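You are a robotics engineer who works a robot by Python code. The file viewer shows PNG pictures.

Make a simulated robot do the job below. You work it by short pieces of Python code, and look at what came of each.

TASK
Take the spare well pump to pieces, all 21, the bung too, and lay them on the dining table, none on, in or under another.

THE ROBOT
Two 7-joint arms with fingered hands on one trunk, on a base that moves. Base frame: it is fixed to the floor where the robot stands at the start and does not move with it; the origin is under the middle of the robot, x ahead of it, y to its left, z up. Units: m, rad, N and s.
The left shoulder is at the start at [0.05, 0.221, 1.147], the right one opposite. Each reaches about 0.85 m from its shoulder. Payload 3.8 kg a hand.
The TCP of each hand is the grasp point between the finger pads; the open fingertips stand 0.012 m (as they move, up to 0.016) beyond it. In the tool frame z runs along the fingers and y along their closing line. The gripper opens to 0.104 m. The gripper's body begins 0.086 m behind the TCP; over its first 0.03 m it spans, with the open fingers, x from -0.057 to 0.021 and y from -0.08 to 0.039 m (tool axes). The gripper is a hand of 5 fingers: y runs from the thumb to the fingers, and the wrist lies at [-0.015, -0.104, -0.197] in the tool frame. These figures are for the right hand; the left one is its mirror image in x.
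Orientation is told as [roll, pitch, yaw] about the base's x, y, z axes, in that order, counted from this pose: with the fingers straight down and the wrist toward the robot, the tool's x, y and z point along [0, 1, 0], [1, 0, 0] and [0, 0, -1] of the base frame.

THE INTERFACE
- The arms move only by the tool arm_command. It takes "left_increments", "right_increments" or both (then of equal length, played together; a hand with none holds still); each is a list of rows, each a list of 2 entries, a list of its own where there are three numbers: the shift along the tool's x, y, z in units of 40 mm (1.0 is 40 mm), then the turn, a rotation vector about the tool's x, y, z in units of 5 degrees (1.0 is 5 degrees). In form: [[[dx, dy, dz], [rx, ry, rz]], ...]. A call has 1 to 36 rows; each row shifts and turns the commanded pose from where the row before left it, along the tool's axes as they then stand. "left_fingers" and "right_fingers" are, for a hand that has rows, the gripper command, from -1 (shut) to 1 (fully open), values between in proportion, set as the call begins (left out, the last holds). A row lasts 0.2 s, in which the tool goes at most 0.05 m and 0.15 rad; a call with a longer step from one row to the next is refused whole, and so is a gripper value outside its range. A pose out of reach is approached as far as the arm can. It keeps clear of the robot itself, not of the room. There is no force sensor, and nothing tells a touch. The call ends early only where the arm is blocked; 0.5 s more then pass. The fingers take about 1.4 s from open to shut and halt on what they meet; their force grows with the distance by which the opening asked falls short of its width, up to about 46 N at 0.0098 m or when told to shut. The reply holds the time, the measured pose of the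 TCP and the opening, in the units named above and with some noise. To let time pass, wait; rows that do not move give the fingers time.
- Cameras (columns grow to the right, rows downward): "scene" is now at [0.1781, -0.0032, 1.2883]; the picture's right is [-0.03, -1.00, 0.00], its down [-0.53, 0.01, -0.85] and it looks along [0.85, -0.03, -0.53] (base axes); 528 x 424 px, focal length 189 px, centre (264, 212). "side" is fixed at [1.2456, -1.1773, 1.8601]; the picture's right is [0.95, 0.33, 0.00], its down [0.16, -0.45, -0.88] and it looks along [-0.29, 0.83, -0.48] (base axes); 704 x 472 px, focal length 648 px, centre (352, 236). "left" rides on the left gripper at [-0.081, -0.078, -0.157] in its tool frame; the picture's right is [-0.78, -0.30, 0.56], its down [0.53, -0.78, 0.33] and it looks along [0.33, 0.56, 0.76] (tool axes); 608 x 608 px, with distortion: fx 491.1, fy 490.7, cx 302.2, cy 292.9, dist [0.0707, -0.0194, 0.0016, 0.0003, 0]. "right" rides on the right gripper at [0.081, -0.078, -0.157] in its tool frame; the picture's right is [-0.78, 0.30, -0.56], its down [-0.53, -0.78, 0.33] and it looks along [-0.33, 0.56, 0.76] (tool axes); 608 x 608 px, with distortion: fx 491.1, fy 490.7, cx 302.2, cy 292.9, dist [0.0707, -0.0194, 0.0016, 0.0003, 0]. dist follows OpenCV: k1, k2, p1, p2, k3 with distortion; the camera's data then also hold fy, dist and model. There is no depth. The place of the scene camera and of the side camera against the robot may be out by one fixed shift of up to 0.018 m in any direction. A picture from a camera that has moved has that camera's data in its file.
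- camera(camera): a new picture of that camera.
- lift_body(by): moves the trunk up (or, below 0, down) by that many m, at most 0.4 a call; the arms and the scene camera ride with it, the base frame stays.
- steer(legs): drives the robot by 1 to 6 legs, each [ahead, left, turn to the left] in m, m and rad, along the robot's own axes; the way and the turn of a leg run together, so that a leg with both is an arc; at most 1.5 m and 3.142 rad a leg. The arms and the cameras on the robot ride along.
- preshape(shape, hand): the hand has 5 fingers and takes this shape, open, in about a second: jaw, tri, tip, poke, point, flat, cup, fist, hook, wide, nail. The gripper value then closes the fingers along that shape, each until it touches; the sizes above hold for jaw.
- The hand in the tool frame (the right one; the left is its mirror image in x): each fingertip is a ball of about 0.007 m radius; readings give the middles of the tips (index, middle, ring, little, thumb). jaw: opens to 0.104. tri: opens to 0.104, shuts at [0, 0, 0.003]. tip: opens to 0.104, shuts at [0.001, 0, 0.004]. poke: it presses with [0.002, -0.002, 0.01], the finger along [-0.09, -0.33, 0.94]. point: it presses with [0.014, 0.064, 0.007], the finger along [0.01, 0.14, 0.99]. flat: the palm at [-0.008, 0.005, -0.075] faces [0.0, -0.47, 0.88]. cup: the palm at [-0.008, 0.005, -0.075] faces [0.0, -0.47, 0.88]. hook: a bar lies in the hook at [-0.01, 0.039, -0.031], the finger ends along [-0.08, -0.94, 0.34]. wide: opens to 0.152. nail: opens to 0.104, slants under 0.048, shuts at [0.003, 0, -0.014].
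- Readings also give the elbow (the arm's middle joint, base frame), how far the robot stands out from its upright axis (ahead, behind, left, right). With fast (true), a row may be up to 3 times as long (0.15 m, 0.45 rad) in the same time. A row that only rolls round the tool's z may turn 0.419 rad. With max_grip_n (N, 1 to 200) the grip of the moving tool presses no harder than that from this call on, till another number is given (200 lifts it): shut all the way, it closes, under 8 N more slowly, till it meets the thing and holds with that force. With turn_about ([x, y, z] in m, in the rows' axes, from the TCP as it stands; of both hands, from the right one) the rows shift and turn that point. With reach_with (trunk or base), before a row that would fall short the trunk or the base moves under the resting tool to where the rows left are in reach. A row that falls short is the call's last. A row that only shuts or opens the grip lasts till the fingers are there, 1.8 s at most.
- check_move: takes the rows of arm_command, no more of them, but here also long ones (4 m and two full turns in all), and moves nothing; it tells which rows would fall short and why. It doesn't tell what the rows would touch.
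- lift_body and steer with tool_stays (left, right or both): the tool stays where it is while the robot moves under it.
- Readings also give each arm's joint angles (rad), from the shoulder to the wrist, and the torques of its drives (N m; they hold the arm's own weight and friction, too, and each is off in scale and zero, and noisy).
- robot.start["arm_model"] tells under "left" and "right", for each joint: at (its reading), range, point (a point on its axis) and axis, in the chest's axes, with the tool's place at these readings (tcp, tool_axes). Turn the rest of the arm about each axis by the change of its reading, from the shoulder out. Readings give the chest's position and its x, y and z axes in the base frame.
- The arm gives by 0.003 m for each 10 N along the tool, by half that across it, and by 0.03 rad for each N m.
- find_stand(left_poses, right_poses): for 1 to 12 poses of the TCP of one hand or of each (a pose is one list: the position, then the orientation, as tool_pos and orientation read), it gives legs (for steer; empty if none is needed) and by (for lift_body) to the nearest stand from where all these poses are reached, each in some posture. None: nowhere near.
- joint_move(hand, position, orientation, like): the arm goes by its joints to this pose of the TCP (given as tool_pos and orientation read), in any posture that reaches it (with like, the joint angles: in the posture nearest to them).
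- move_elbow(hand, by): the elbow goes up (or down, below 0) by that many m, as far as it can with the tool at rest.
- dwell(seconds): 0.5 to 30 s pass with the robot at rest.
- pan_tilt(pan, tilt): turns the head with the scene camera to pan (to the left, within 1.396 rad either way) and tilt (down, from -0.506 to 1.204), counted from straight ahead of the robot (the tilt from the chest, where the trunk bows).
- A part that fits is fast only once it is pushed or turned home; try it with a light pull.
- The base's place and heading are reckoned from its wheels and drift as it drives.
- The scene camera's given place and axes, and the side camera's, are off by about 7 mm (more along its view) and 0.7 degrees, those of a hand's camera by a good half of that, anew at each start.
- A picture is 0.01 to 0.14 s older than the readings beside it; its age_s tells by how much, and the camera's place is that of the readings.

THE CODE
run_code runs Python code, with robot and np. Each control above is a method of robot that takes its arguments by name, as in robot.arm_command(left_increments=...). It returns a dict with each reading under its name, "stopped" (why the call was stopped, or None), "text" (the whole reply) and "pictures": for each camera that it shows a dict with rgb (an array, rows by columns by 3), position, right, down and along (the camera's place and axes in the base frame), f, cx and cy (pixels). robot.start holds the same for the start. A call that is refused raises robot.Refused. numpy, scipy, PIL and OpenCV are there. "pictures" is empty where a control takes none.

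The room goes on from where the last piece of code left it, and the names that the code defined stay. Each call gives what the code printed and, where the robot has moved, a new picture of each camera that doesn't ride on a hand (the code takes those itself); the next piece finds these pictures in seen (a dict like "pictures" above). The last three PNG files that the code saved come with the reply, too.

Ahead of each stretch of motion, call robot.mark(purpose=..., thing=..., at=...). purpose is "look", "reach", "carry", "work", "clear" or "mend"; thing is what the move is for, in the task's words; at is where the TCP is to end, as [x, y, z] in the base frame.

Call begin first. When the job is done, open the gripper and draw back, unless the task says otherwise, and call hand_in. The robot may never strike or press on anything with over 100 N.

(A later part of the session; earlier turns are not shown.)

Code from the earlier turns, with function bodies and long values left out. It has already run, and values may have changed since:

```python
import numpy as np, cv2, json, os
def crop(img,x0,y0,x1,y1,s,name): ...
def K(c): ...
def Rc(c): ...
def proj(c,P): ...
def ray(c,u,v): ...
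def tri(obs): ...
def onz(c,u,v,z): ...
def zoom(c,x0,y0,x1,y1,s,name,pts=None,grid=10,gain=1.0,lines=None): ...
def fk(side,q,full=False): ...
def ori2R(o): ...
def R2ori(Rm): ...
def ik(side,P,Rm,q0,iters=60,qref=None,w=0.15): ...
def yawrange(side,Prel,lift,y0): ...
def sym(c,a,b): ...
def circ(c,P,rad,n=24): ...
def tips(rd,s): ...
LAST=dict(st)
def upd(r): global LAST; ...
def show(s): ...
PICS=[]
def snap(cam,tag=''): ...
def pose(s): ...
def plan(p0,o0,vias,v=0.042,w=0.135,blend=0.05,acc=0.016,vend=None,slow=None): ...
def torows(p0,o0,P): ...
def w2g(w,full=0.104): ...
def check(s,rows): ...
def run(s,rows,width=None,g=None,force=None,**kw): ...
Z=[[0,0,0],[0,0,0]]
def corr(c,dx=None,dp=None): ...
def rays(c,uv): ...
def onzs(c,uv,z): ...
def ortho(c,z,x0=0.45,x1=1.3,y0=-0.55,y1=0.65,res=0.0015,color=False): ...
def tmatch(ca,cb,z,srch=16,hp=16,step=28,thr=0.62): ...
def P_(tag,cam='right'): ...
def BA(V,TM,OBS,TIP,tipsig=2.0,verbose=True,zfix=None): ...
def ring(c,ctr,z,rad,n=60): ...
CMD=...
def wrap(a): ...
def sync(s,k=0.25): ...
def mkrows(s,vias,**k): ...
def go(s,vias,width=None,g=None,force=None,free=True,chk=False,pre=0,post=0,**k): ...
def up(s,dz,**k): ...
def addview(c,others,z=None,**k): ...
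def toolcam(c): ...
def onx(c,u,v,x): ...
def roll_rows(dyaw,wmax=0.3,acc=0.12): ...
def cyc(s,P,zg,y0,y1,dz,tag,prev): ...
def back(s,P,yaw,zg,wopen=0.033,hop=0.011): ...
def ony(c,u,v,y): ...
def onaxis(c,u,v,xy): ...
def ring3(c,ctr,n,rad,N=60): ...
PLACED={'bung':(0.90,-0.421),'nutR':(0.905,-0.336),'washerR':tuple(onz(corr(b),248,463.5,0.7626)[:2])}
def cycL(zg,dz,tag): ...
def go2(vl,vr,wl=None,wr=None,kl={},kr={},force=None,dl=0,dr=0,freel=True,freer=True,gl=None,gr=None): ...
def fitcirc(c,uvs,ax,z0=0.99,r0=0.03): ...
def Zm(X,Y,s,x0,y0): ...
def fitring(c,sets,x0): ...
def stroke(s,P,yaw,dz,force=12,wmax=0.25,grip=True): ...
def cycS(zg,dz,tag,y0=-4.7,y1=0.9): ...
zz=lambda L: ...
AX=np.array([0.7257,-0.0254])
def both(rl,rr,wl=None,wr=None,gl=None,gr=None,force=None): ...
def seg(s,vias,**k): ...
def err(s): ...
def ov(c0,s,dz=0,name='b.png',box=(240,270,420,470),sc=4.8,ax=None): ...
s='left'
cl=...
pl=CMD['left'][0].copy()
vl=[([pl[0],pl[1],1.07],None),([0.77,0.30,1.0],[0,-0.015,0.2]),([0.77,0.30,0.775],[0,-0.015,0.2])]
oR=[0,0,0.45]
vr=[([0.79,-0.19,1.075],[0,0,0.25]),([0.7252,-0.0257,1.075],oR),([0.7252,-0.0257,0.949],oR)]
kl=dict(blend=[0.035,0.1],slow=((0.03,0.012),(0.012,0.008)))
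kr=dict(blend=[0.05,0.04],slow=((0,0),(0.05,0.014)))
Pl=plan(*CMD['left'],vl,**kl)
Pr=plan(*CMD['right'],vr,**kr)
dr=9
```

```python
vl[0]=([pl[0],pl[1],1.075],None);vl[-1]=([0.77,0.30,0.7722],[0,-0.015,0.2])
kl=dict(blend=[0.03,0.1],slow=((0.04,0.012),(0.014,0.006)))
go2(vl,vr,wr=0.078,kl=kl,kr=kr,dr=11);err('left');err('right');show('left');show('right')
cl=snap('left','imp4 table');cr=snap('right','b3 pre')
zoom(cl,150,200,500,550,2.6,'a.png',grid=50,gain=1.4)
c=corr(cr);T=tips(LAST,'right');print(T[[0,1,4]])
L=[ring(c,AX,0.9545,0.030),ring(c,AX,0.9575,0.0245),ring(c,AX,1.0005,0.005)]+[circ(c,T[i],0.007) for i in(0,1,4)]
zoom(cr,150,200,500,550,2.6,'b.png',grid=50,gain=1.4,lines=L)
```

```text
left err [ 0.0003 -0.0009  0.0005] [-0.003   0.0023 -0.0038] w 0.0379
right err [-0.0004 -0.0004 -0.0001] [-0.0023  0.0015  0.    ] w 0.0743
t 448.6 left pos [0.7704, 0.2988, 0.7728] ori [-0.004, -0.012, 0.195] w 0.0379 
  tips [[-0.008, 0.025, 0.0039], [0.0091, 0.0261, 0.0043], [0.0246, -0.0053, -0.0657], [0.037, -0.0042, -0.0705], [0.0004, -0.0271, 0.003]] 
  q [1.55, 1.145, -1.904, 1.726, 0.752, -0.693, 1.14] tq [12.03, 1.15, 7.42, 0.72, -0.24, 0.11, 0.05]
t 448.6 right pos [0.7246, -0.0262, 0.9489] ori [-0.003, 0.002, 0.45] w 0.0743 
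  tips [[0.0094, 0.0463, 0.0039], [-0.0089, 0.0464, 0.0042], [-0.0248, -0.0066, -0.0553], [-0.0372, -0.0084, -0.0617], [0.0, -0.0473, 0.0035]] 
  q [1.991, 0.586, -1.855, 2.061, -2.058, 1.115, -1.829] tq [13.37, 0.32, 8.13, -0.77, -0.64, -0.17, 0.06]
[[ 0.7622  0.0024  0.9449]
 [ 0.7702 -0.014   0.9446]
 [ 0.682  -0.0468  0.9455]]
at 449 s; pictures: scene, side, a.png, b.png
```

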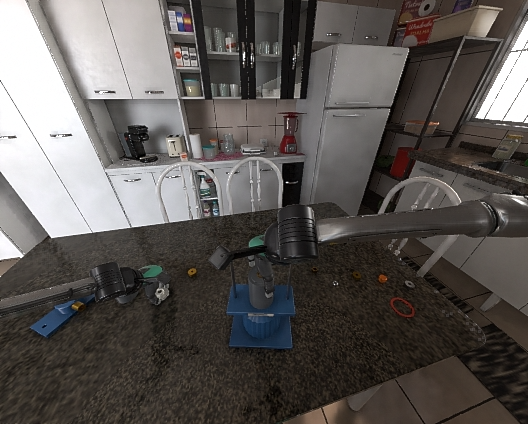

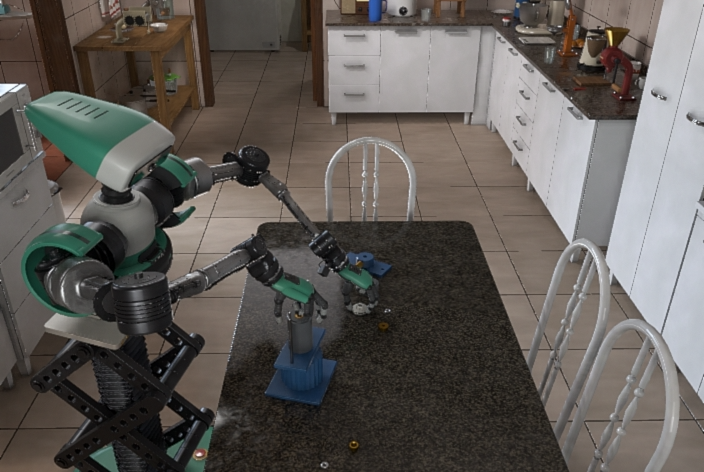

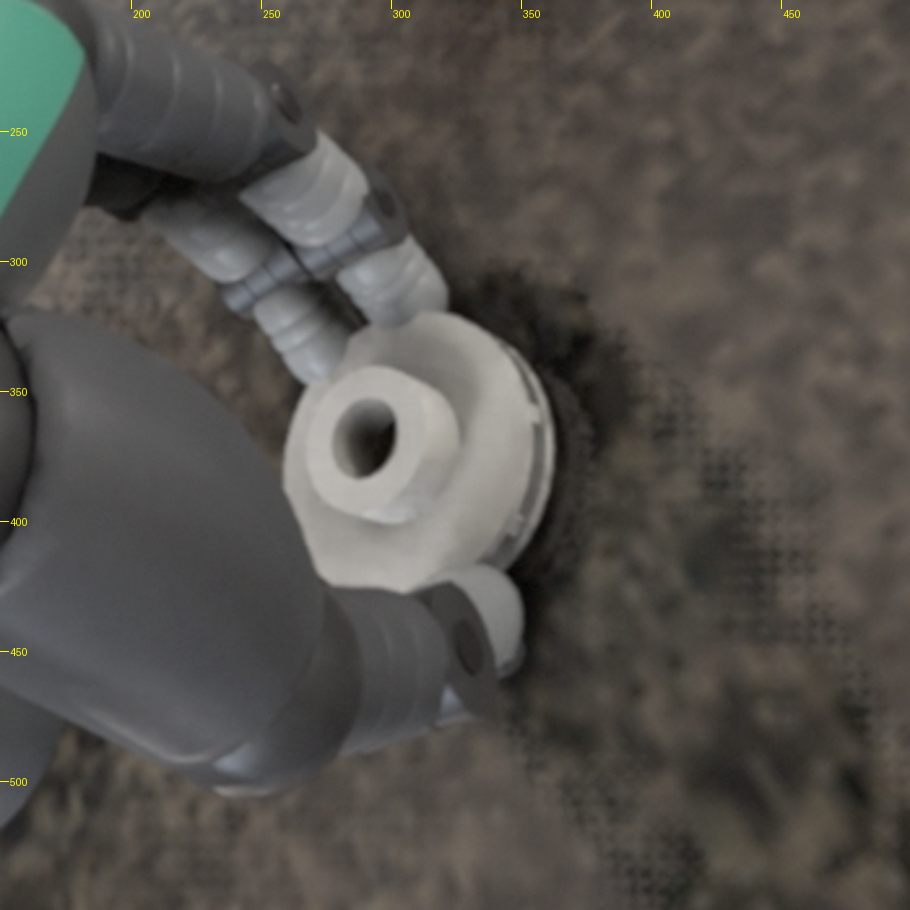

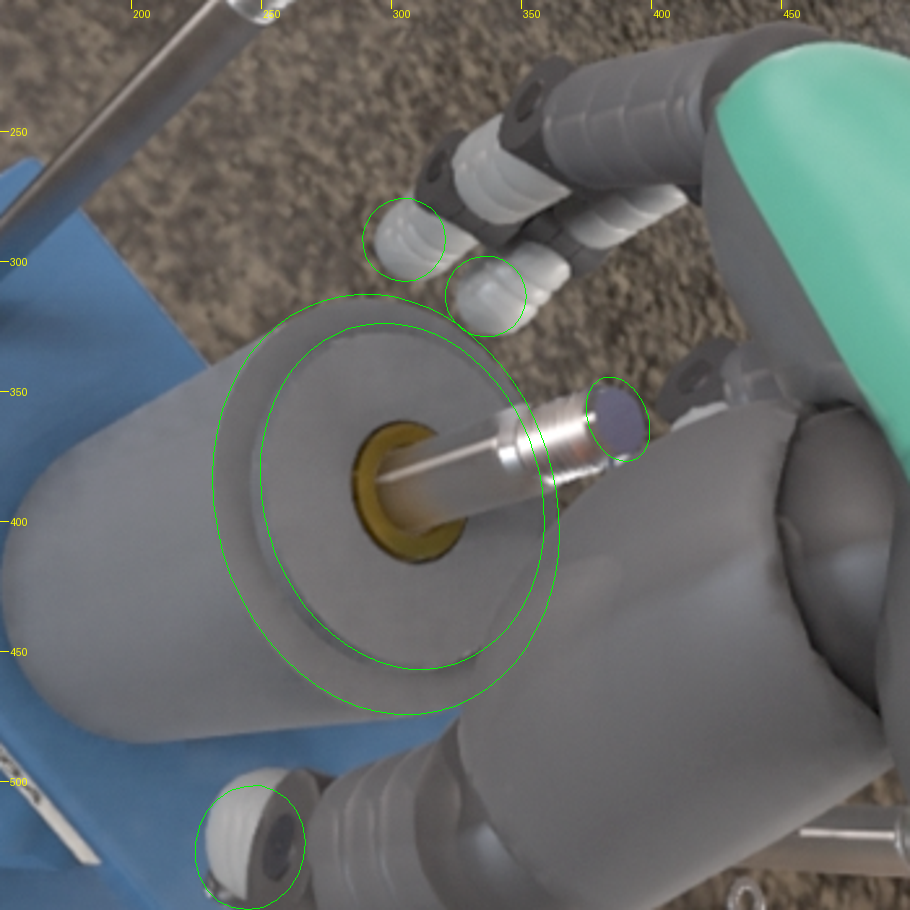

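```python
robot.mark(purpose='reach',thing='third bowl; the left hand sets the impeller down',at=[0.7252,-0.0257,0.949])
rl=seg('left',[(CMD['left'][0]+[0,0,-0.0014],None)])
both(rl+[Z]*5,[Z],gr=-1,force=8);err('left');err('right');show('right')
assert 0.048<LAST['right_gripper_width']<0.06
robot.mark(purpose='carry',thing='third bowl; the left hand lets the impeller go',at=[0.80,-0.33,0.785])
rl=[Z]*3+seg('left',[(CMD['left'][0]+[0,0,0.06],None)],slow=((0.012,0.008),(0,0)))
rr=seg('right',[(CMD['right'][0]+[0,0,0.045],None)],v=0.012,slow=((0.012,0.005),(0,0)))
print(len(rl),len(rr))
both(rl,rr,wl=0.056);err('left');err('right');show('right');show('left')
PLACED['impeller4']=(0.77,0.30)
cl=snap('left','imp4 left');cr=snap('right','b3 up')
zoom(cl,150,200,500,550,2.0,'a.png',grid=50,gain=1.4)
zoom(cr,100,200,500,600,2.2,'b.png',grid=50,gain=1.4)
```

```text
left err [ 0.0005 -0.0011  0.0016] [-0.003   0.0012 -0.0057] w 0.0379
right err [-0.0005 -0.0004  0.0001] [-0.0023  0.0015  0.    ] w 0.0533
t 450.2 right pos [0.7245, -0.0262, 0.9491] ori [-0.003, 0.002, 0.45] w 0.0533 
  tips [[0.0091, 0.0345, 0.0049], [-0.0089, 0.0334, 0.0039], [-0.0248, -0.0067, -0.0587], [-0.0355, -0.007, -0.0652], [0.0, -0.0334, 0.0031]] 
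  q [1.991, 0.585, -1.855, 2.061, -2.058, 1.115, -1.829] tq [13.78, 0.64, 8.1, -0.56, -0.51, -0.17, 0.09]
8 6
left err [ 0.0003 -0.002   0.0005] [-0.004   0.0002 -0.0027] w 0.0557
right err [-0.0004 -0.0011  0.0006] [-0.0023  0.0015  0.    ] w 0.0528
t 452.4 right pos [0.7246, -0.0269, 0.9946] ori [-0.003, 0.002, 0.45] w 0.0528 
  tips [[0.0089, 0.0334, 0.0044], [-0.0092, 0.0336, 0.0041], [-0.025, -0.0056, -0.065], [-0.037, -0.0055, -0.071], [-0.0005, -0.0351, 0.003]] 
  q [2.056, 0.599, -1.785, 2.053, -1.937, 1.166, -1.895] tq [13.36, -0.18, 8.55, -1.14, -0.65, -0.25, 0.03]
t 452.4 left pos [0.7704, 0.2977, 0.8315] ori [-0.005, -0.014, 0.196] w 0.0557 
  tips [[-0.0094, 0.0349, 0.0041], [0.0087, 0.0346, 0.0042], [0.0246, -0.007, -0.055], [0.0355, -0.0082, -0.0621], [0.0002, -0.0374, 0.003]] 
  q [1.641, 1.216, -1.841, 1.824, 0.878, -0.806, 1.021] tq [12.07, 0.57, 8.35, 0.61, -0.34, 0.28, 0.03]
at 452 s; pictures: scene, side, a.png, b.png
```

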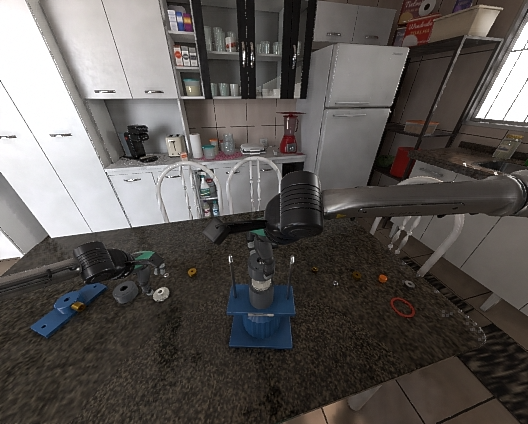

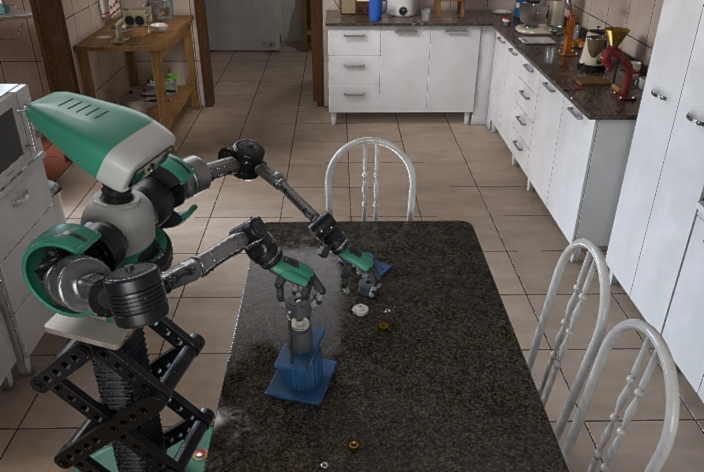

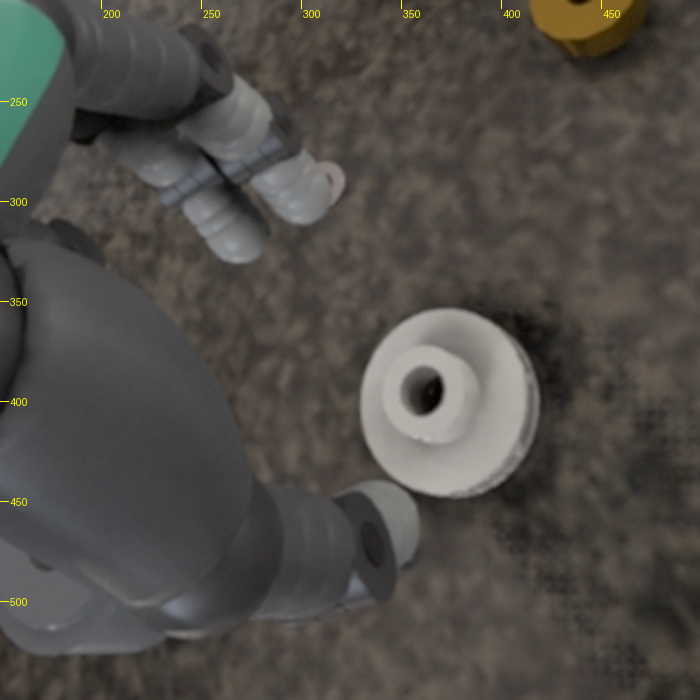

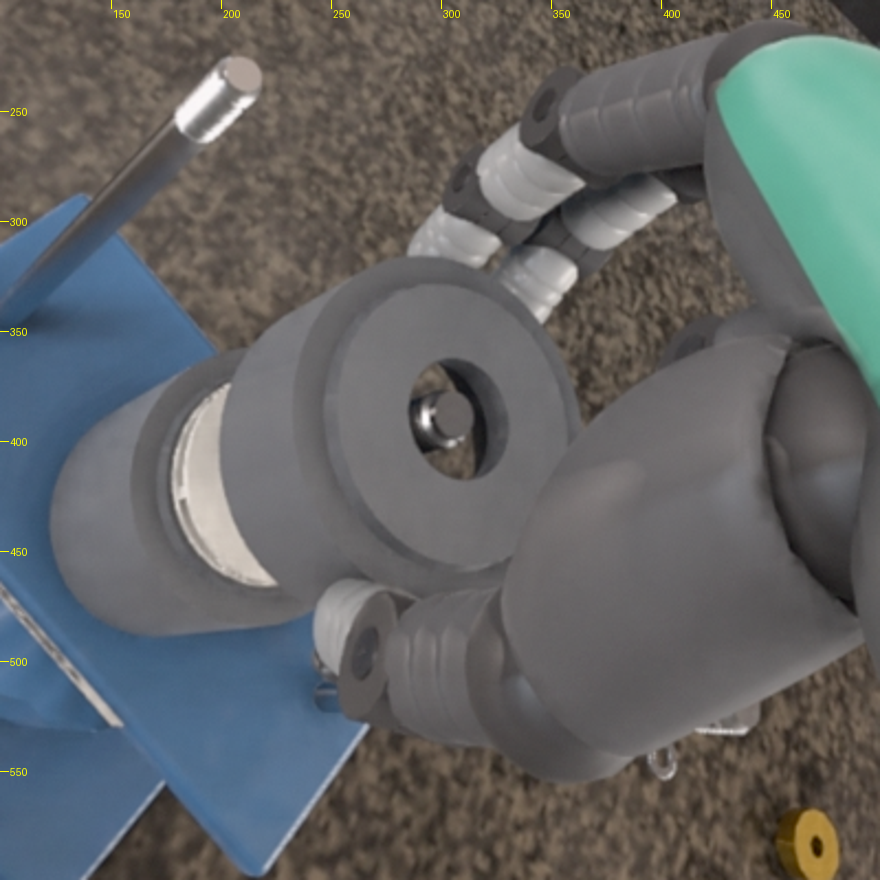

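```python
robot.mark(purpose='carry',thing='third bowl; the left hand reaches for the third spacer',at=[0.80,-0.33,0.785])
sync('left',0.4);sync('right',0.4)
pr=CMD['right'][0].copy()
vr=[([pr[0],pr[1],1.085],None),([0.80,-0.33,1.02],[0,0,0.0]),([0.80,-0.33,0.7852],[0,0,0.0])]
oL=[0,0,-0.3];tl=np.array([0.7247,-0.0254,0])-0.0013*np.array([np.cos(-0.3),np.sin(-0.3),0])
vl=[([0.765,0.25,1.05],[0,0,0.1]),([tl[0],tl[1],1.08],oL),([tl[0],tl[1],0.9565],oL)]
kr=dict(blend=[0.03,0.1],slow=((0.025,0.016),(0.014,0.006)))
kl=dict(blend=[0.1,0.035],slow=((0,0),(0.06,0.012)))
Pl=plan(*CMD['left'],vl,**kl);Pr=plan(*CMD['right'],vr,**kr);print(len(Pl),len(Pr))
dl=2
for i in range(max(len(Pl)+dl,len(Pr))):
    a=Pl[int(np.clip(i-dl,0,len(Pl)-1))][0];b=Pr[min(i,len(Pr)-1)][0];print(i,a,b,round(np.linalg.norm(a-b),3))
```

```text
20 20
0 [0.77   0.2967 0.8409] [ 0.7249 -0.0263  1.0037] 0.365
1 [0.77   0.2967 0.8409] [ 0.7249 -0.0263  1.0191] 0.372
2 [0.77   0.2967 0.8409] [ 0.7249 -0.0263  1.0418] 0.383
3 [0.7694 0.2912 0.8657] [ 0.7266 -0.0334  1.0766] 0.389
4 [0.7685 0.2826 0.9041] [ 0.736  -0.0714  1.0753] 0.395
5 [0.7675 0.2736 0.9445] [ 0.7455 -0.1099  1.0671] 0.403
6 [0.7662 0.2621 0.9841] [ 0.7551 -0.1483  1.0589] 0.417
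7 [0.7633 0.2411 1.0195] [ 0.7646 -0.1867  1.0507] 0.429
8 [0.7588 0.2093 1.0453] [ 0.7741 -0.2251  1.0424] 0.435
9 [0.753  0.1706 1.0583] [ 0.7835 -0.2632  1.0327] 0.436
10 [0.7469 0.1299 1.0631] [ 0.7918 -0.2968  1.0123] 0.432
11 [0.7407 0.0892 1.0675] [ 0.7974 -0.3194  0.9797] 0.422
12 [0.7346 0.0485 1.072 ] [ 0.7997 -0.329   0.9406] 0.405
13 [0.7284 0.0078 1.0764] [ 0.8    -0.33    0.9003] 0.388
14 [ 0.7237 -0.0236  1.0581] [ 0.8    -0.33    0.8598] 0.373
15 [ 0.7235 -0.025   1.0281] [ 0.8    -0.33    0.8246] 0.375
16 [ 0.7235 -0.025   1.0127] [ 0.8   -0.33   0.804] 0.377
17 [ 0.7235 -0.025   1.0008] [ 0.8    -0.33    0.7963] 0.375
18 [ 0.7235 -0.025   0.989 ] [ 0.8    -0.33    0.7905] 0.372
19 [ 0.7235 -0.025   0.9772] [ 0.8    -0.33    0.7852] 0.368
20 [ 0.7235 -0.025   0.9653] [ 0.8    -0.33    0.7852] 0.362
21 [ 0.7235 -0.025   0.9565] [ 0.8    -0.33    0.7852] 0.358
at 452 s; pictures: none, as the robot has not moved
```

```python
go2(vl,vr,wl=0.034,kl=kl,kr=kr,dl=2);err('left');err('right');show('left');show('right')
cl=snap('left','s3 pre');cr=snap('right','b3 table')
def ovs(c0,s,dz,name='a.png',box=(220,250,420,470),sc=4.3,ax=None):
    c=corr(c0);T=tips(c0['rd'],s);ax=AX if ax is None else ax
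    L=[ring(c,ax,0.987+dz,0.0095),ring(c,ax,0.975+dz,0.0095),ring(c,ax,0.9655+dz,0.0226),ring(c,ax,0.958+dz,0.0226),ring(c,ax,0.9545+dz,0.030),ring(c,ax,1.0005,0.005)]
    for i in (0,1,4): L.append(circ(c,T[i],0.007))
    zoom(c0,*box,sc,name,grid=20,gain=1.4,lines=L);print(T[[0,1,4]])
ovs(cl,'left',-0.03)
zoom(cr,100,200,500,600,2.0,'b.png',grid=50,gain=1.4)
```

```text
left err [ 0.0001 -0.0001  0.0004] [ 0.0015 -0.0008  0.003 ] w 0.035
right err [ 0.0008 -0.0005  0.0002] [ 0.0008 -0.0015  0.    ] w 0.0522
t 457.2 left pos [0.7236, -0.0251, 0.9571] ori [0.002, -0.001, -0.296] w 0.035 
  tips [[-0.0089, 0.0241, 0.0041], [0.0089, 0.0244, 0.0036], [0.0246, -0.007, -0.055], [0.0355, -0.0082, -0.0621], [0.0002, -0.0249, 0.0033]] 
  q [1.873, 0.654, -1.73, 2.075, 1.068, -1.141, 1.157] tq [13.9, 0.05, 8.25, -0.24, -0.59, 0.3, 0.14]
t 457.2 right pos [0.8011, -0.3306, 0.7855] ori [0.001, -0.002, 0.0] w 0.0522 
  tips [[0.0089, 0.0334, 0.0044], [-0.0092, 0.0336, 0.0041], [-0.025, -0.0056, -0.065], [-0.037, -0.0055, -0.071], [0.0001, -0.0339, 0.0029]] 
  q [1.709, 1.225, -2.079, 1.93, -2.475, 0.78, -1.834] tq [11.08, 0.53, 7.85, 1.56, -0.49, -0.23, 0.05]
[[ 0.7441 -0.0406  0.953 ]
 [ 0.7495 -0.0237  0.9535]
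 [ 0.6998 -0.0176  0.9538]]
at 457 s; pictures: scene, side, a.png, b.png
```

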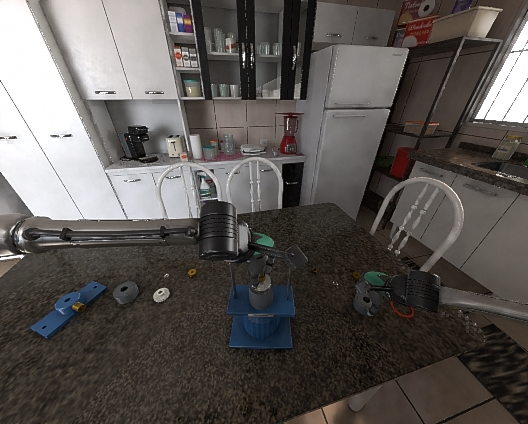

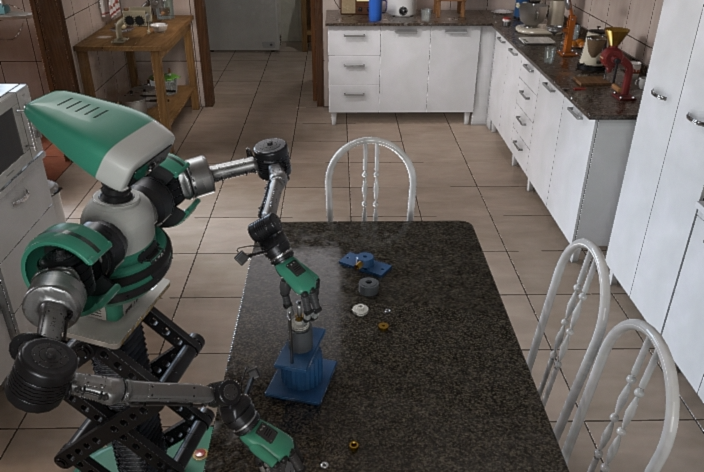

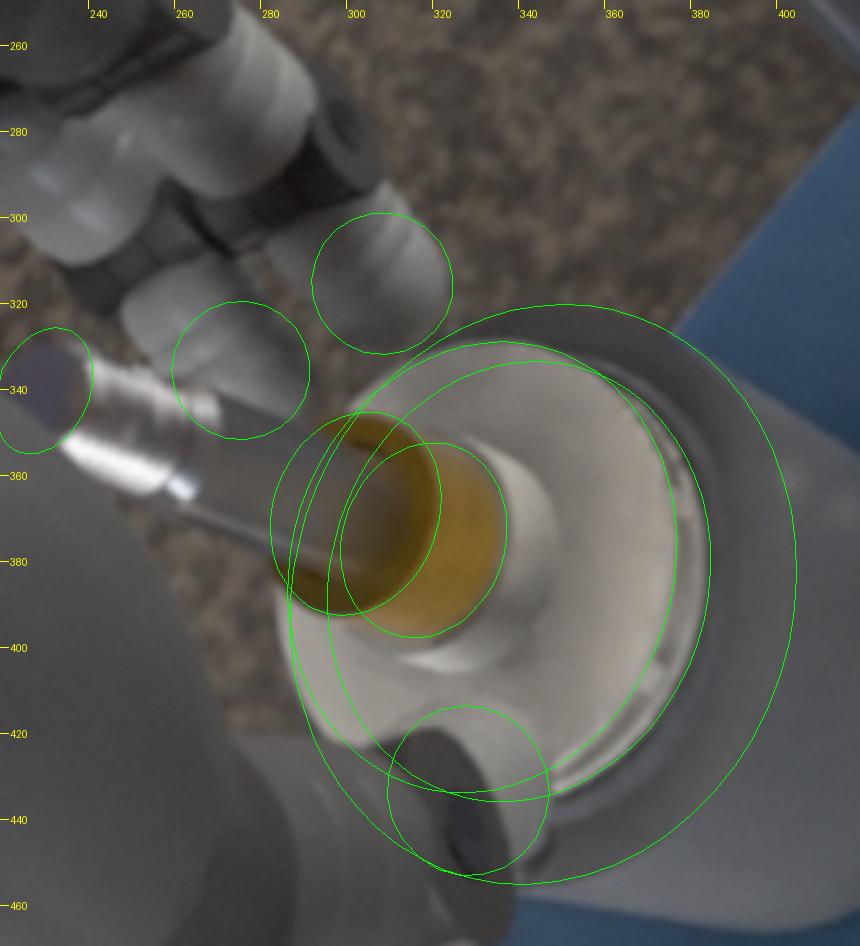

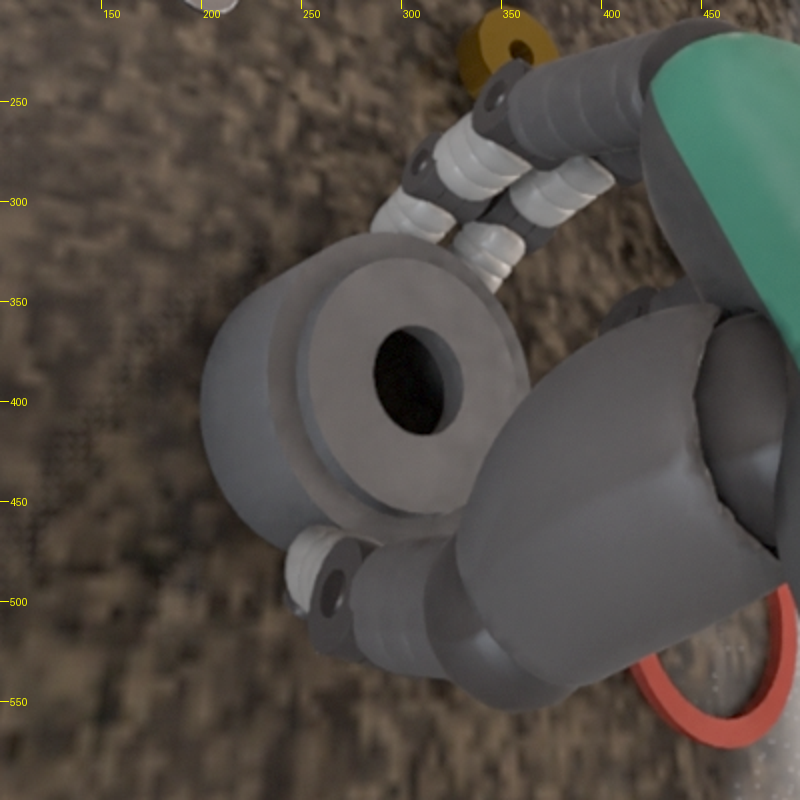

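```python
robot.mark(purpose='reach',thing='third spacer; the right hand sets the bowl down',at=[0.7235,-0.025,0.956])
rl=seg('left',[(CMD['left'][0]+[0.0004,0,-0.001],None)]);rr=seg('right',[(CMD['right'][0]+[0,0,-0.0012],None)])
both(rl+[Z]*5,rr,gl=-1,force=7);err('left');err('right');show('left')
assert 0.006<LAST['left_gripper_width']<0.018
robot.mark(purpose='carry',thing='third spacer; the right hand lets the bowl go',at=[0.79,0.215,0.7725])
rr=[Z]*3+seg('right',[(CMD['right'][0]+[0,0,0.07],None)],slow=((0.02,0.012),(0,0)))
rl=seg('left',[(CMD['left'][0]+[0,0,0.07],None)],v=0.014,slow=((0.015,0.007),(0,0)))
print(len(rl),len(rr))
both(rl,rr,wr=0.074);err('left');err('right');show('left');show('right')
PLACED['bowl3']=(0.801,-0.33)
cl=snap('left','s3 up');cr=snap('right','b3 left')
zoom(cl,200,220,500,520,2.8,'a.png',grid=50,gain=1.4)
zoom(cr,50,150,500,600,1.6,'b.png',grid=50,gain=1.4)
```

```text
left err [ 0.0005  0.0012 -0.0027] [ 0.0015 -0.0027  0.003 ] w 0.013
right err [0.     0.0014 0.    ] [ 0.0008 -0.0035 -0.001 ] w 0.0518
t 459.0 left pos [0.7244, -0.0238, 0.953] ori [0.002, -0.003, -0.296] w 0.013 
  tips [[-0.009, 0.0142, 0.0044], [0.0092, 0.0123, 0.0038], [0.0252, -0.0069, -0.0601], [0.036, -0.008, -0.0649], [0.0003, -0.0141, 0.003]] 
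  q [1.869, 0.656, -1.731, 2.073, 1.063, -1.14, 1.155] tq [13.72, -0.61, 8.06, 0.07, -0.29, 0.41, 0.07]
7 8
left err [ 0.0007 -0.0003 -0.001 ] [ 0.0015 -0.0008  0.003 ] w 0.0122
right err [ 0.      0.0007 -0.0006] [ 0.0008 -0.0015 -0.001 ] w 0.0751
t 461.0 left pos [0.7246, -0.0253, 1.0247] ori [0.002, -0.001, -0.296] w 0.0122 
  tips [[-0.009, 0.0142, 0.0044], [0.0075, 0.0109, 0.0032], [0.0247, -0.0057, -0.0637], [0.0365, -0.0061, -0.0695], [-0.0001, -0.0152, 0.0028]] 
  q [1.997, 0.656, -1.637, 2.049, 1.262, -1.22, 1.075] tq [13.67, -0.88, 8.14, -1.68, -0.58, 0.33, 0.07]
t 461.0 right pos [0.8003, -0.3294, 0.8535] ori [0.001, -0.002, -0.001] w 0.0751 
  tips [[0.0093, 0.0441, 0.004], [-0.0084, 0.0442, 0.0033], [-0.0255, -0.0063, -0.056], [-0.0361, -0.0077, -0.062], [-0.0012, -0.0453, 0.0032]] 
  q [1.836, 1.319, -2.002, 2.035, -2.288, 0.909, -2.009] tq [10.95, -0.89, 8.08, 1.35, -0.42, -0.29, -0.01]
at 461 s; pictures: scene, side, a.png, b.png
```

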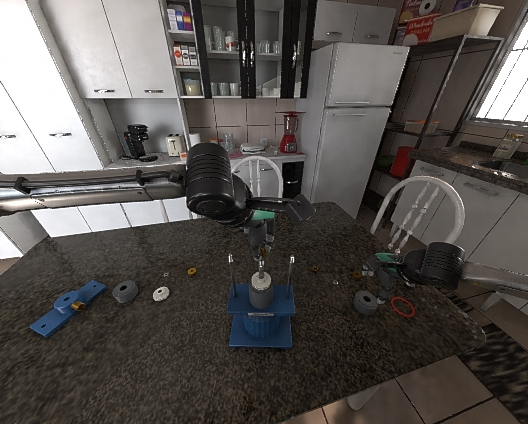

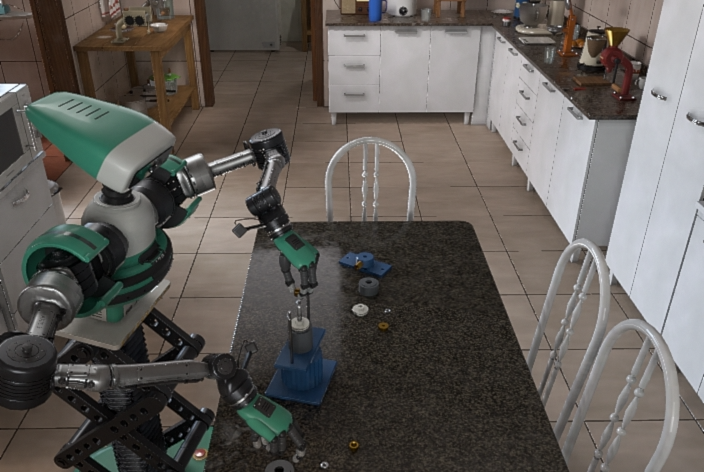

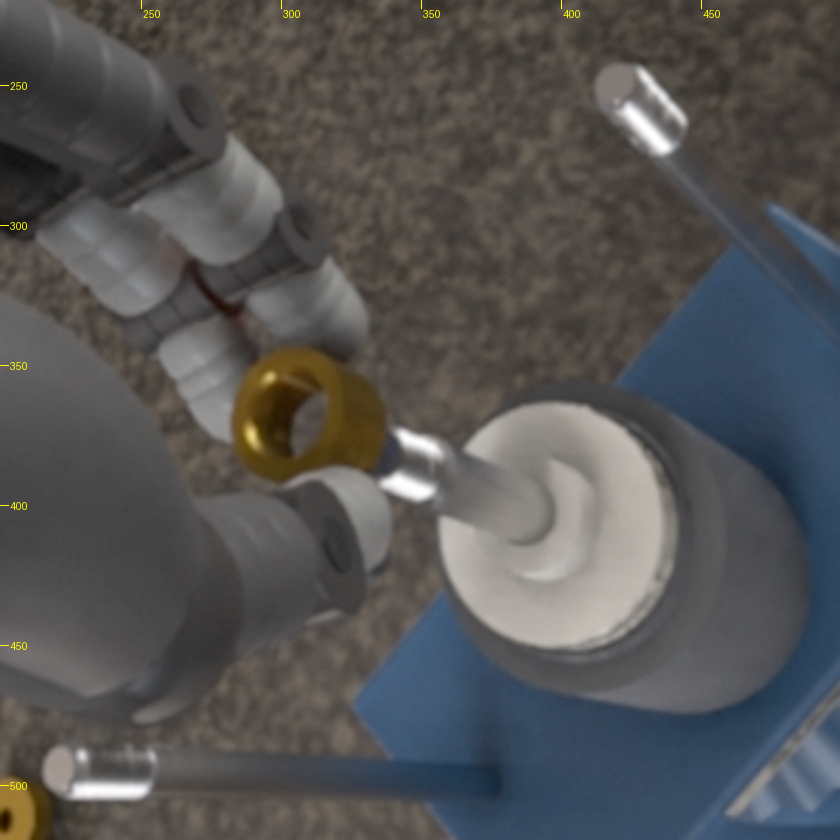

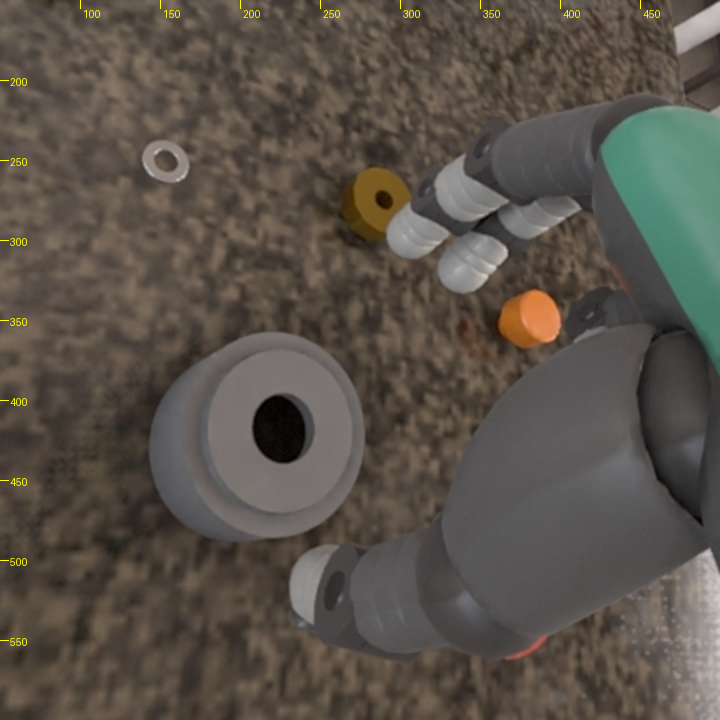

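```python
c0=P_('b3 pre','right');zoom(c0,0,0,608,608,1.6,'a.png',grid=50,gain=1.5)
c1=P_('k0','side');print(c1['rd']['left_tool_pos'])
zoom(c1,220,200,340,340,7,'b.png',grid=10,gain=1.4)
print([(c_['cam'],c_['tag'],c_['rd'].get(c_['cam']+'_shape')) for c_ in PICS if c_['rd'].get(c_['cam']+'_shape') not in('tri',None)])
```

```text
[0.7259, -0.0267, 0.9899]
[('right', 'stand', 'jaw'), ('left', 'stand', 'jaw'), ('right', 'wR0', 'nail'), ('right', 'wR1', 'nail'), ('right', 'wR2', 'nail'), ('right', 'wR3', 'nail'), ('right', 'wR4', 'nail'), ('right', 'wR5', 'nail'), ('right', 'wR6', 'nail'), ('right', 'wR7', 'nail'), ('right', 'wR8', 'nail'), ('right', 'wR9', 'nail'), ('right', 'wR10', 'nail'), ('right', 'wR11', 'nail'), ('right', 'wR12', 'nail'), ('right', 'wR13', 'nail'), ('right', 'wR14', 'nail'), ('right', 'r park', 'nail'), ('left', 'wL0', 'nail'), ('left', 'wL1', 'nail'), ('left', 'wL2', 'nail'), ('left', 'wL3', 'nail'), ('left', 'wL4', 'nail'), ('left', 'wL5', 'nail')]
at 461 s; pictures: a.png, b.png
```

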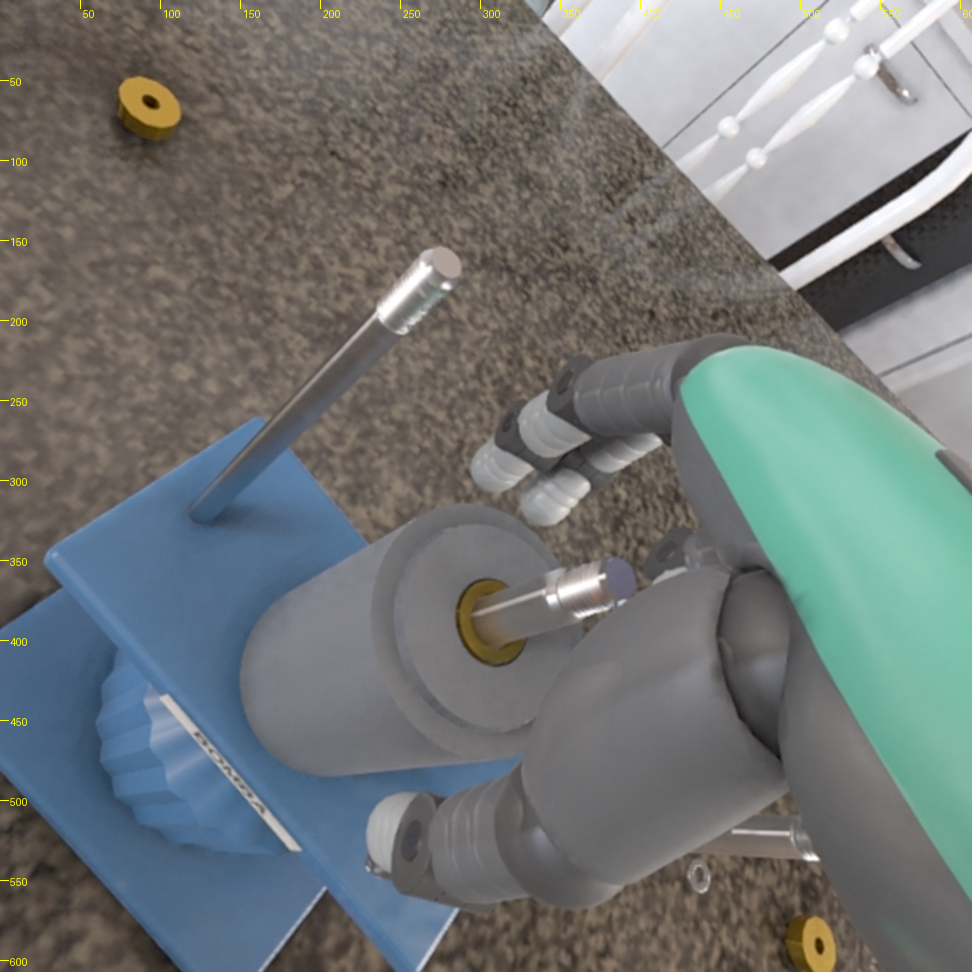

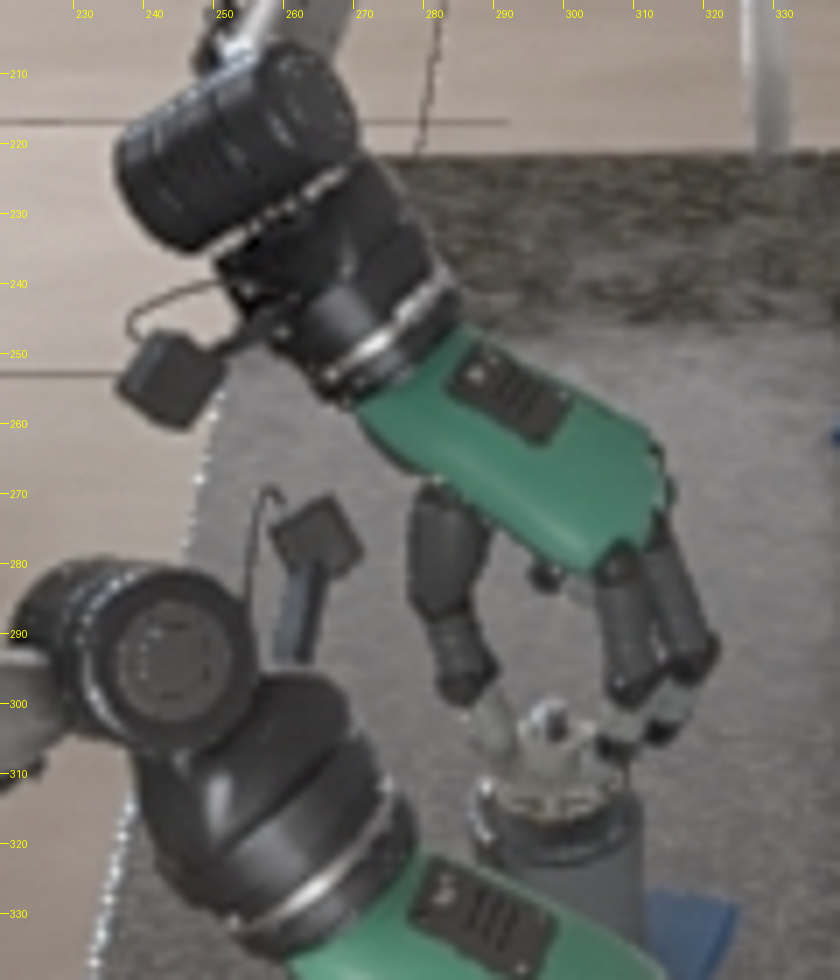

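```python
def ray(c,u,v):
    p=cv2.undistortPoints(np.array([[[u,v]]],float),K(c),np.asarray(c.get('dist',np.zeros(5)),float))[0,0]
    d=Rc(c).T@np.array([p[0],p[1],1.0]);return np.asarray(c['position'],float),d/np.linalg.norm(d)
def onx(c,u,v,x):
    o,d=ray(c,u,v);return o+d*(x-o[0])/d[0]
ct=toolcam(P_('b3 pre','right'))
for nm,(u,v),x in [('PIP',(567,382),0.018),('DIP',(510,427),0.017),('tip',(492,468),0.009),('MCP?',(690,385),0.018),('thIP',(412,840),0.008),('thMCP',(545,850),0.008),('thMC a',(750,660),0.016),('thMC side1',(620,610),0.0),('thMC side2',(700,845),0.0),('green1',(682,385),0.02),('green2',(740,500),0.022),('green3',(790,600),0.022),('green4',(860,730),0.022),('palm1',(672,430),0.015),('palm2',(700,520),0.015),('palm3',(780,740),0.015),('palm4',(830,890),0.015)]:
    print(nm,onx(ct,u/1.6,v/1.6,x))
# side camera, left hand, tool frame
c1=P_('k0','side');rd=c1['rd'];Rt=ori2R(rd['left_orientation']);p=np.array(rd['left_tool_pos'])
def sidetool(u,v,x):
    o,d=ray(c1,u+4.3,v-0.3);o=Rt.T@(o-p);d=Rt.T@d;return o+d*(x-o[0])/d[0]
for nm,(U,V),x in [('idxMCP',(620,562),-0.011),('midMCP',(657,520),0.009),('idxPIP',(628,688),-0.01),('midPIP',(695,655),0.009),('idxDIP',(615,745),-0.009),('thCMC',(440,490),0),('thMCP',(445,605),0),('thIP',(465,680),0),('thtip',(497,745),0),('wristring',(400,350),0.015),('j7',(235,150),0.015),('cam',(170,380),-0.081),('ringPIP',(660,470),0.03),('ringtip',(545,577),0.026)]:
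    print(nm,sidetool(220+U/7-.5,200+V/7-.5,x))
```

```text
PIP [ 0.018   0.0459 -0.0403]
DIP [ 0.017   0.0446 -0.0173]
tip [0.009  0.0453 0.002 ]
MCP? [ 0.018   0.0205 -0.082 ]
thIP [ 0.008  -0.0499 -0.0196]
thMCP [ 0.008  -0.0506 -0.0589]
thMC a [ 0.016  -0.0319 -0.0993]
thMC side1 [ 0.     -0.0064 -0.0537]
thMC side2 [ 0.     -0.0464 -0.0797]
green1 [ 0.02    0.0187 -0.0824]
green2 [ 0.022  -0.0134 -0.1004]
green3 [ 0.022  -0.0297 -0.109 ]
green4 [ 0.022  -0.0443 -0.1171]
palm1 [ 0.015   0.0155 -0.0762]
palm2 [ 0.015  -0.0071 -0.0865]
palm3 [ 0.015  -0.0411 -0.1033]
palm4 [ 0.015  -0.0548 -0.1095]
idxMCP [-0.011   0.0301 -0.0793]
midMCP [ 0.009   0.0361 -0.0842]
idxPIP [-0.01    0.0309 -0.0298]
midPIP [ 0.009   0.0479 -0.0336]
idxDIP [-0.009   0.0252 -0.0053]
thCMC [ 0.     -0.0356 -0.089 ]
thMCP [ 0.     -0.0362 -0.044 ]
thIP [ 0.     -0.0306 -0.0151]
thtip [ 0.     -0.0204  0.0094]
wristring [ 0.015  -0.0531 -0.1309]
j7 [ 0.015  -0.1061 -0.197 ]
cam [-0.081  -0.0888 -0.168 ]
ringPIP [ 0.03    0.0303 -0.09  ]
ringtip [ 0.026  -0.0104 -0.0434]
at 461 s; pictures: none, as the robot has not moved
```

```python
robot.mark(purpose='carry',thing='third spacer; the right hand reaches for the third impeller',at=[0.79,0.215,0.7718])
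sync('left',0.4);sync('right',0.4)
pl=CMD['left'][0].copy()
vl=[([pl[0],pl[1],1.07],None),([0.79,0.215,1.03],[0,0,0.1]),([0.79,0.215,0.7722],[0,0,0.1])]
oR=[0,-0.015,0.45];tr=np.array([0.7255,-0.0256,0])-0.0006*np.array([np.cos(0.45),np.sin(0.45),0])
vr=[([0.79,-0.29,1.05],[0,0,0.15]),([tr[0],tr[1],1.08],oR),([tr[0],tr[1],0.9368],oR)]
kl=dict(blend=[0.025,0.1],slow=((0,0),(0.014,0.006)))
kr=dict(blend=[0.1,0.035],slow=((0,0),(0.03,0.008)))
def table2(vl,vr,kl,kr,dl=0,dr=0):
    Pl=plan(*CMD['left'],vl,**kl);Pr=plan(*CMD['right'],vr,**kr);print(len(Pl),len(Pr))
    for i in range(max(len(Pl)+dl,len(Pr)+dr)):
        a=Pl[int(np.clip(i-dl,0,len(Pl)-1))][0];b=Pr[int(np.clip(i-dr,0,len(Pr)-1))][0];print(i,a,b,round(np.linalg.norm(a-b),3))
table2(vl,vr,kl,kr,dr=2)
```

```text
17 19
0 [ 0.7242 -0.0251  1.035 ] [ 0.7998 -0.3278  0.8638] 0.356
1 [ 0.7248 -0.0229  1.0593] [ 0.7998 -0.3278  0.8638] 0.37
2 [0.7341 0.0111 1.064 ] [ 0.7998 -0.3278  0.8638] 0.399
3 [0.7447 0.0498 1.0575] [ 0.7984 -0.3226  0.8894] 0.412
4 [0.7554 0.0886 1.0511] [ 0.7964 -0.3147  0.9286] 0.423
5 [0.766  0.1274 1.0446] [ 0.7941 -0.3057  0.9696] 0.44
6 [0.7762 0.1648 1.0328] [ 0.7899 -0.2891  1.0077] 0.455
7 [0.7844 0.1947 1.0069] [ 0.7829 -0.2611  1.0378] 0.457
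8 [0.7888 0.2108 0.9701] [ 0.7738 -0.2243  1.0554] 0.444
9 [0.79   0.215  0.9297] [ 0.7639 -0.1841  1.062 ] 0.421
10 [0.79  0.215 0.889] [ 0.7539 -0.1436  1.0666] 0.402
11 [0.79   0.215  0.8483] [ 0.744  -0.1031  1.0712] 0.391
12 [0.79   0.215  0.8124] [ 0.734  -0.0626  1.0758] 0.387
13 [0.79   0.215  0.7912] [ 0.7256 -0.0283  1.0613] 0.369
14 [0.79   0.215  0.7834] [ 0.725  -0.0259  1.0196] 0.344
15 [0.79   0.215  0.7776] [ 0.725  -0.0259  0.9857] 0.325
16 [0.79   0.215  0.7722] [ 0.725  -0.0259  0.9679] 0.317
17 [0.79   0.215  0.7722] [ 0.725  -0.0259  0.9598] 0.312
18 [0.79   0.215  0.7722] [ 0.725  -0.0259  0.9518] 0.307
19 [0.79   0.215  0.7722] [ 0.725  -0.0259  0.9438] 0.303
20 [0.79   0.215  0.7722] [ 0.725  -0.0259  0.9368] 0.299
at 461 s; pictures: none, as the robot has not moved
```

```python
go2(vl,vr,wr=0.053,kl=kl,kr=kr,dr=2,force=7);err('left');err('right');show('left');show('right')
cl=snap('left','s3 table');cr=snap('right','i3 pre')
ov(cr,'right',dz=-0.03,name='a.png',box=(200,260,420,490),sc=4.2)
zoom(cl,200,220,500,520,2.4,'b.png',grid=50,gain=1.4)
```

```text
left err [ 0.0013  0.0003 -0.0005] [-0.0023 -0.003  -0.0038] w 0.013
right err [0.0008 0.0003 0.0002] [ 0.003  -0.0015  0.0015] w 0.053
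t 465.6 left pos [0.7917, 0.2154, 0.7716] ori [-0.003, -0.004, 0.095] w 0.013 
  tips [[-0.009, 0.0142, 0.0044], [0.0096, 0.0107, 0.0038], [0.0257, -0.0048, -0.064], [0.0365, -0.0061, -0.0695], [0.0005, -0.0139, 0.0033]] 
  q [1.548, 0.976, -1.885, 1.733, 0.735, -0.77, 1.187] tq [13.22, 0.92, 7.41, 0.68, -0.31, 0.23, 0.03]
t 465.6 right pos [0.726, -0.0254, 0.937] ori [0.004, -0.017, 0.452] w 0.053 
  tips [[0.0081, 0.0341, 0.0042], [-0.0092, 0.0345, 0.0046], [-0.0251, -0.0064, -0.0554], [-0.0361, -0.0077, -0.062], [-0.0002, -0.0331, 0.0026]] 
  q [1.993, 0.586, -1.892, 2.077, -2.107, 1.082, -1.791] tq [13.26, 0.87, 8.14, -0.16, -0.65, -0.13, 0.12]
[[ 0.7532 -0.0032  0.9334]
 [ 0.7611 -0.0186  0.933 ]
 [ 0.6964 -0.04    0.9338]]
at 466 s; pictures: scene, side, a.png, b.png
```

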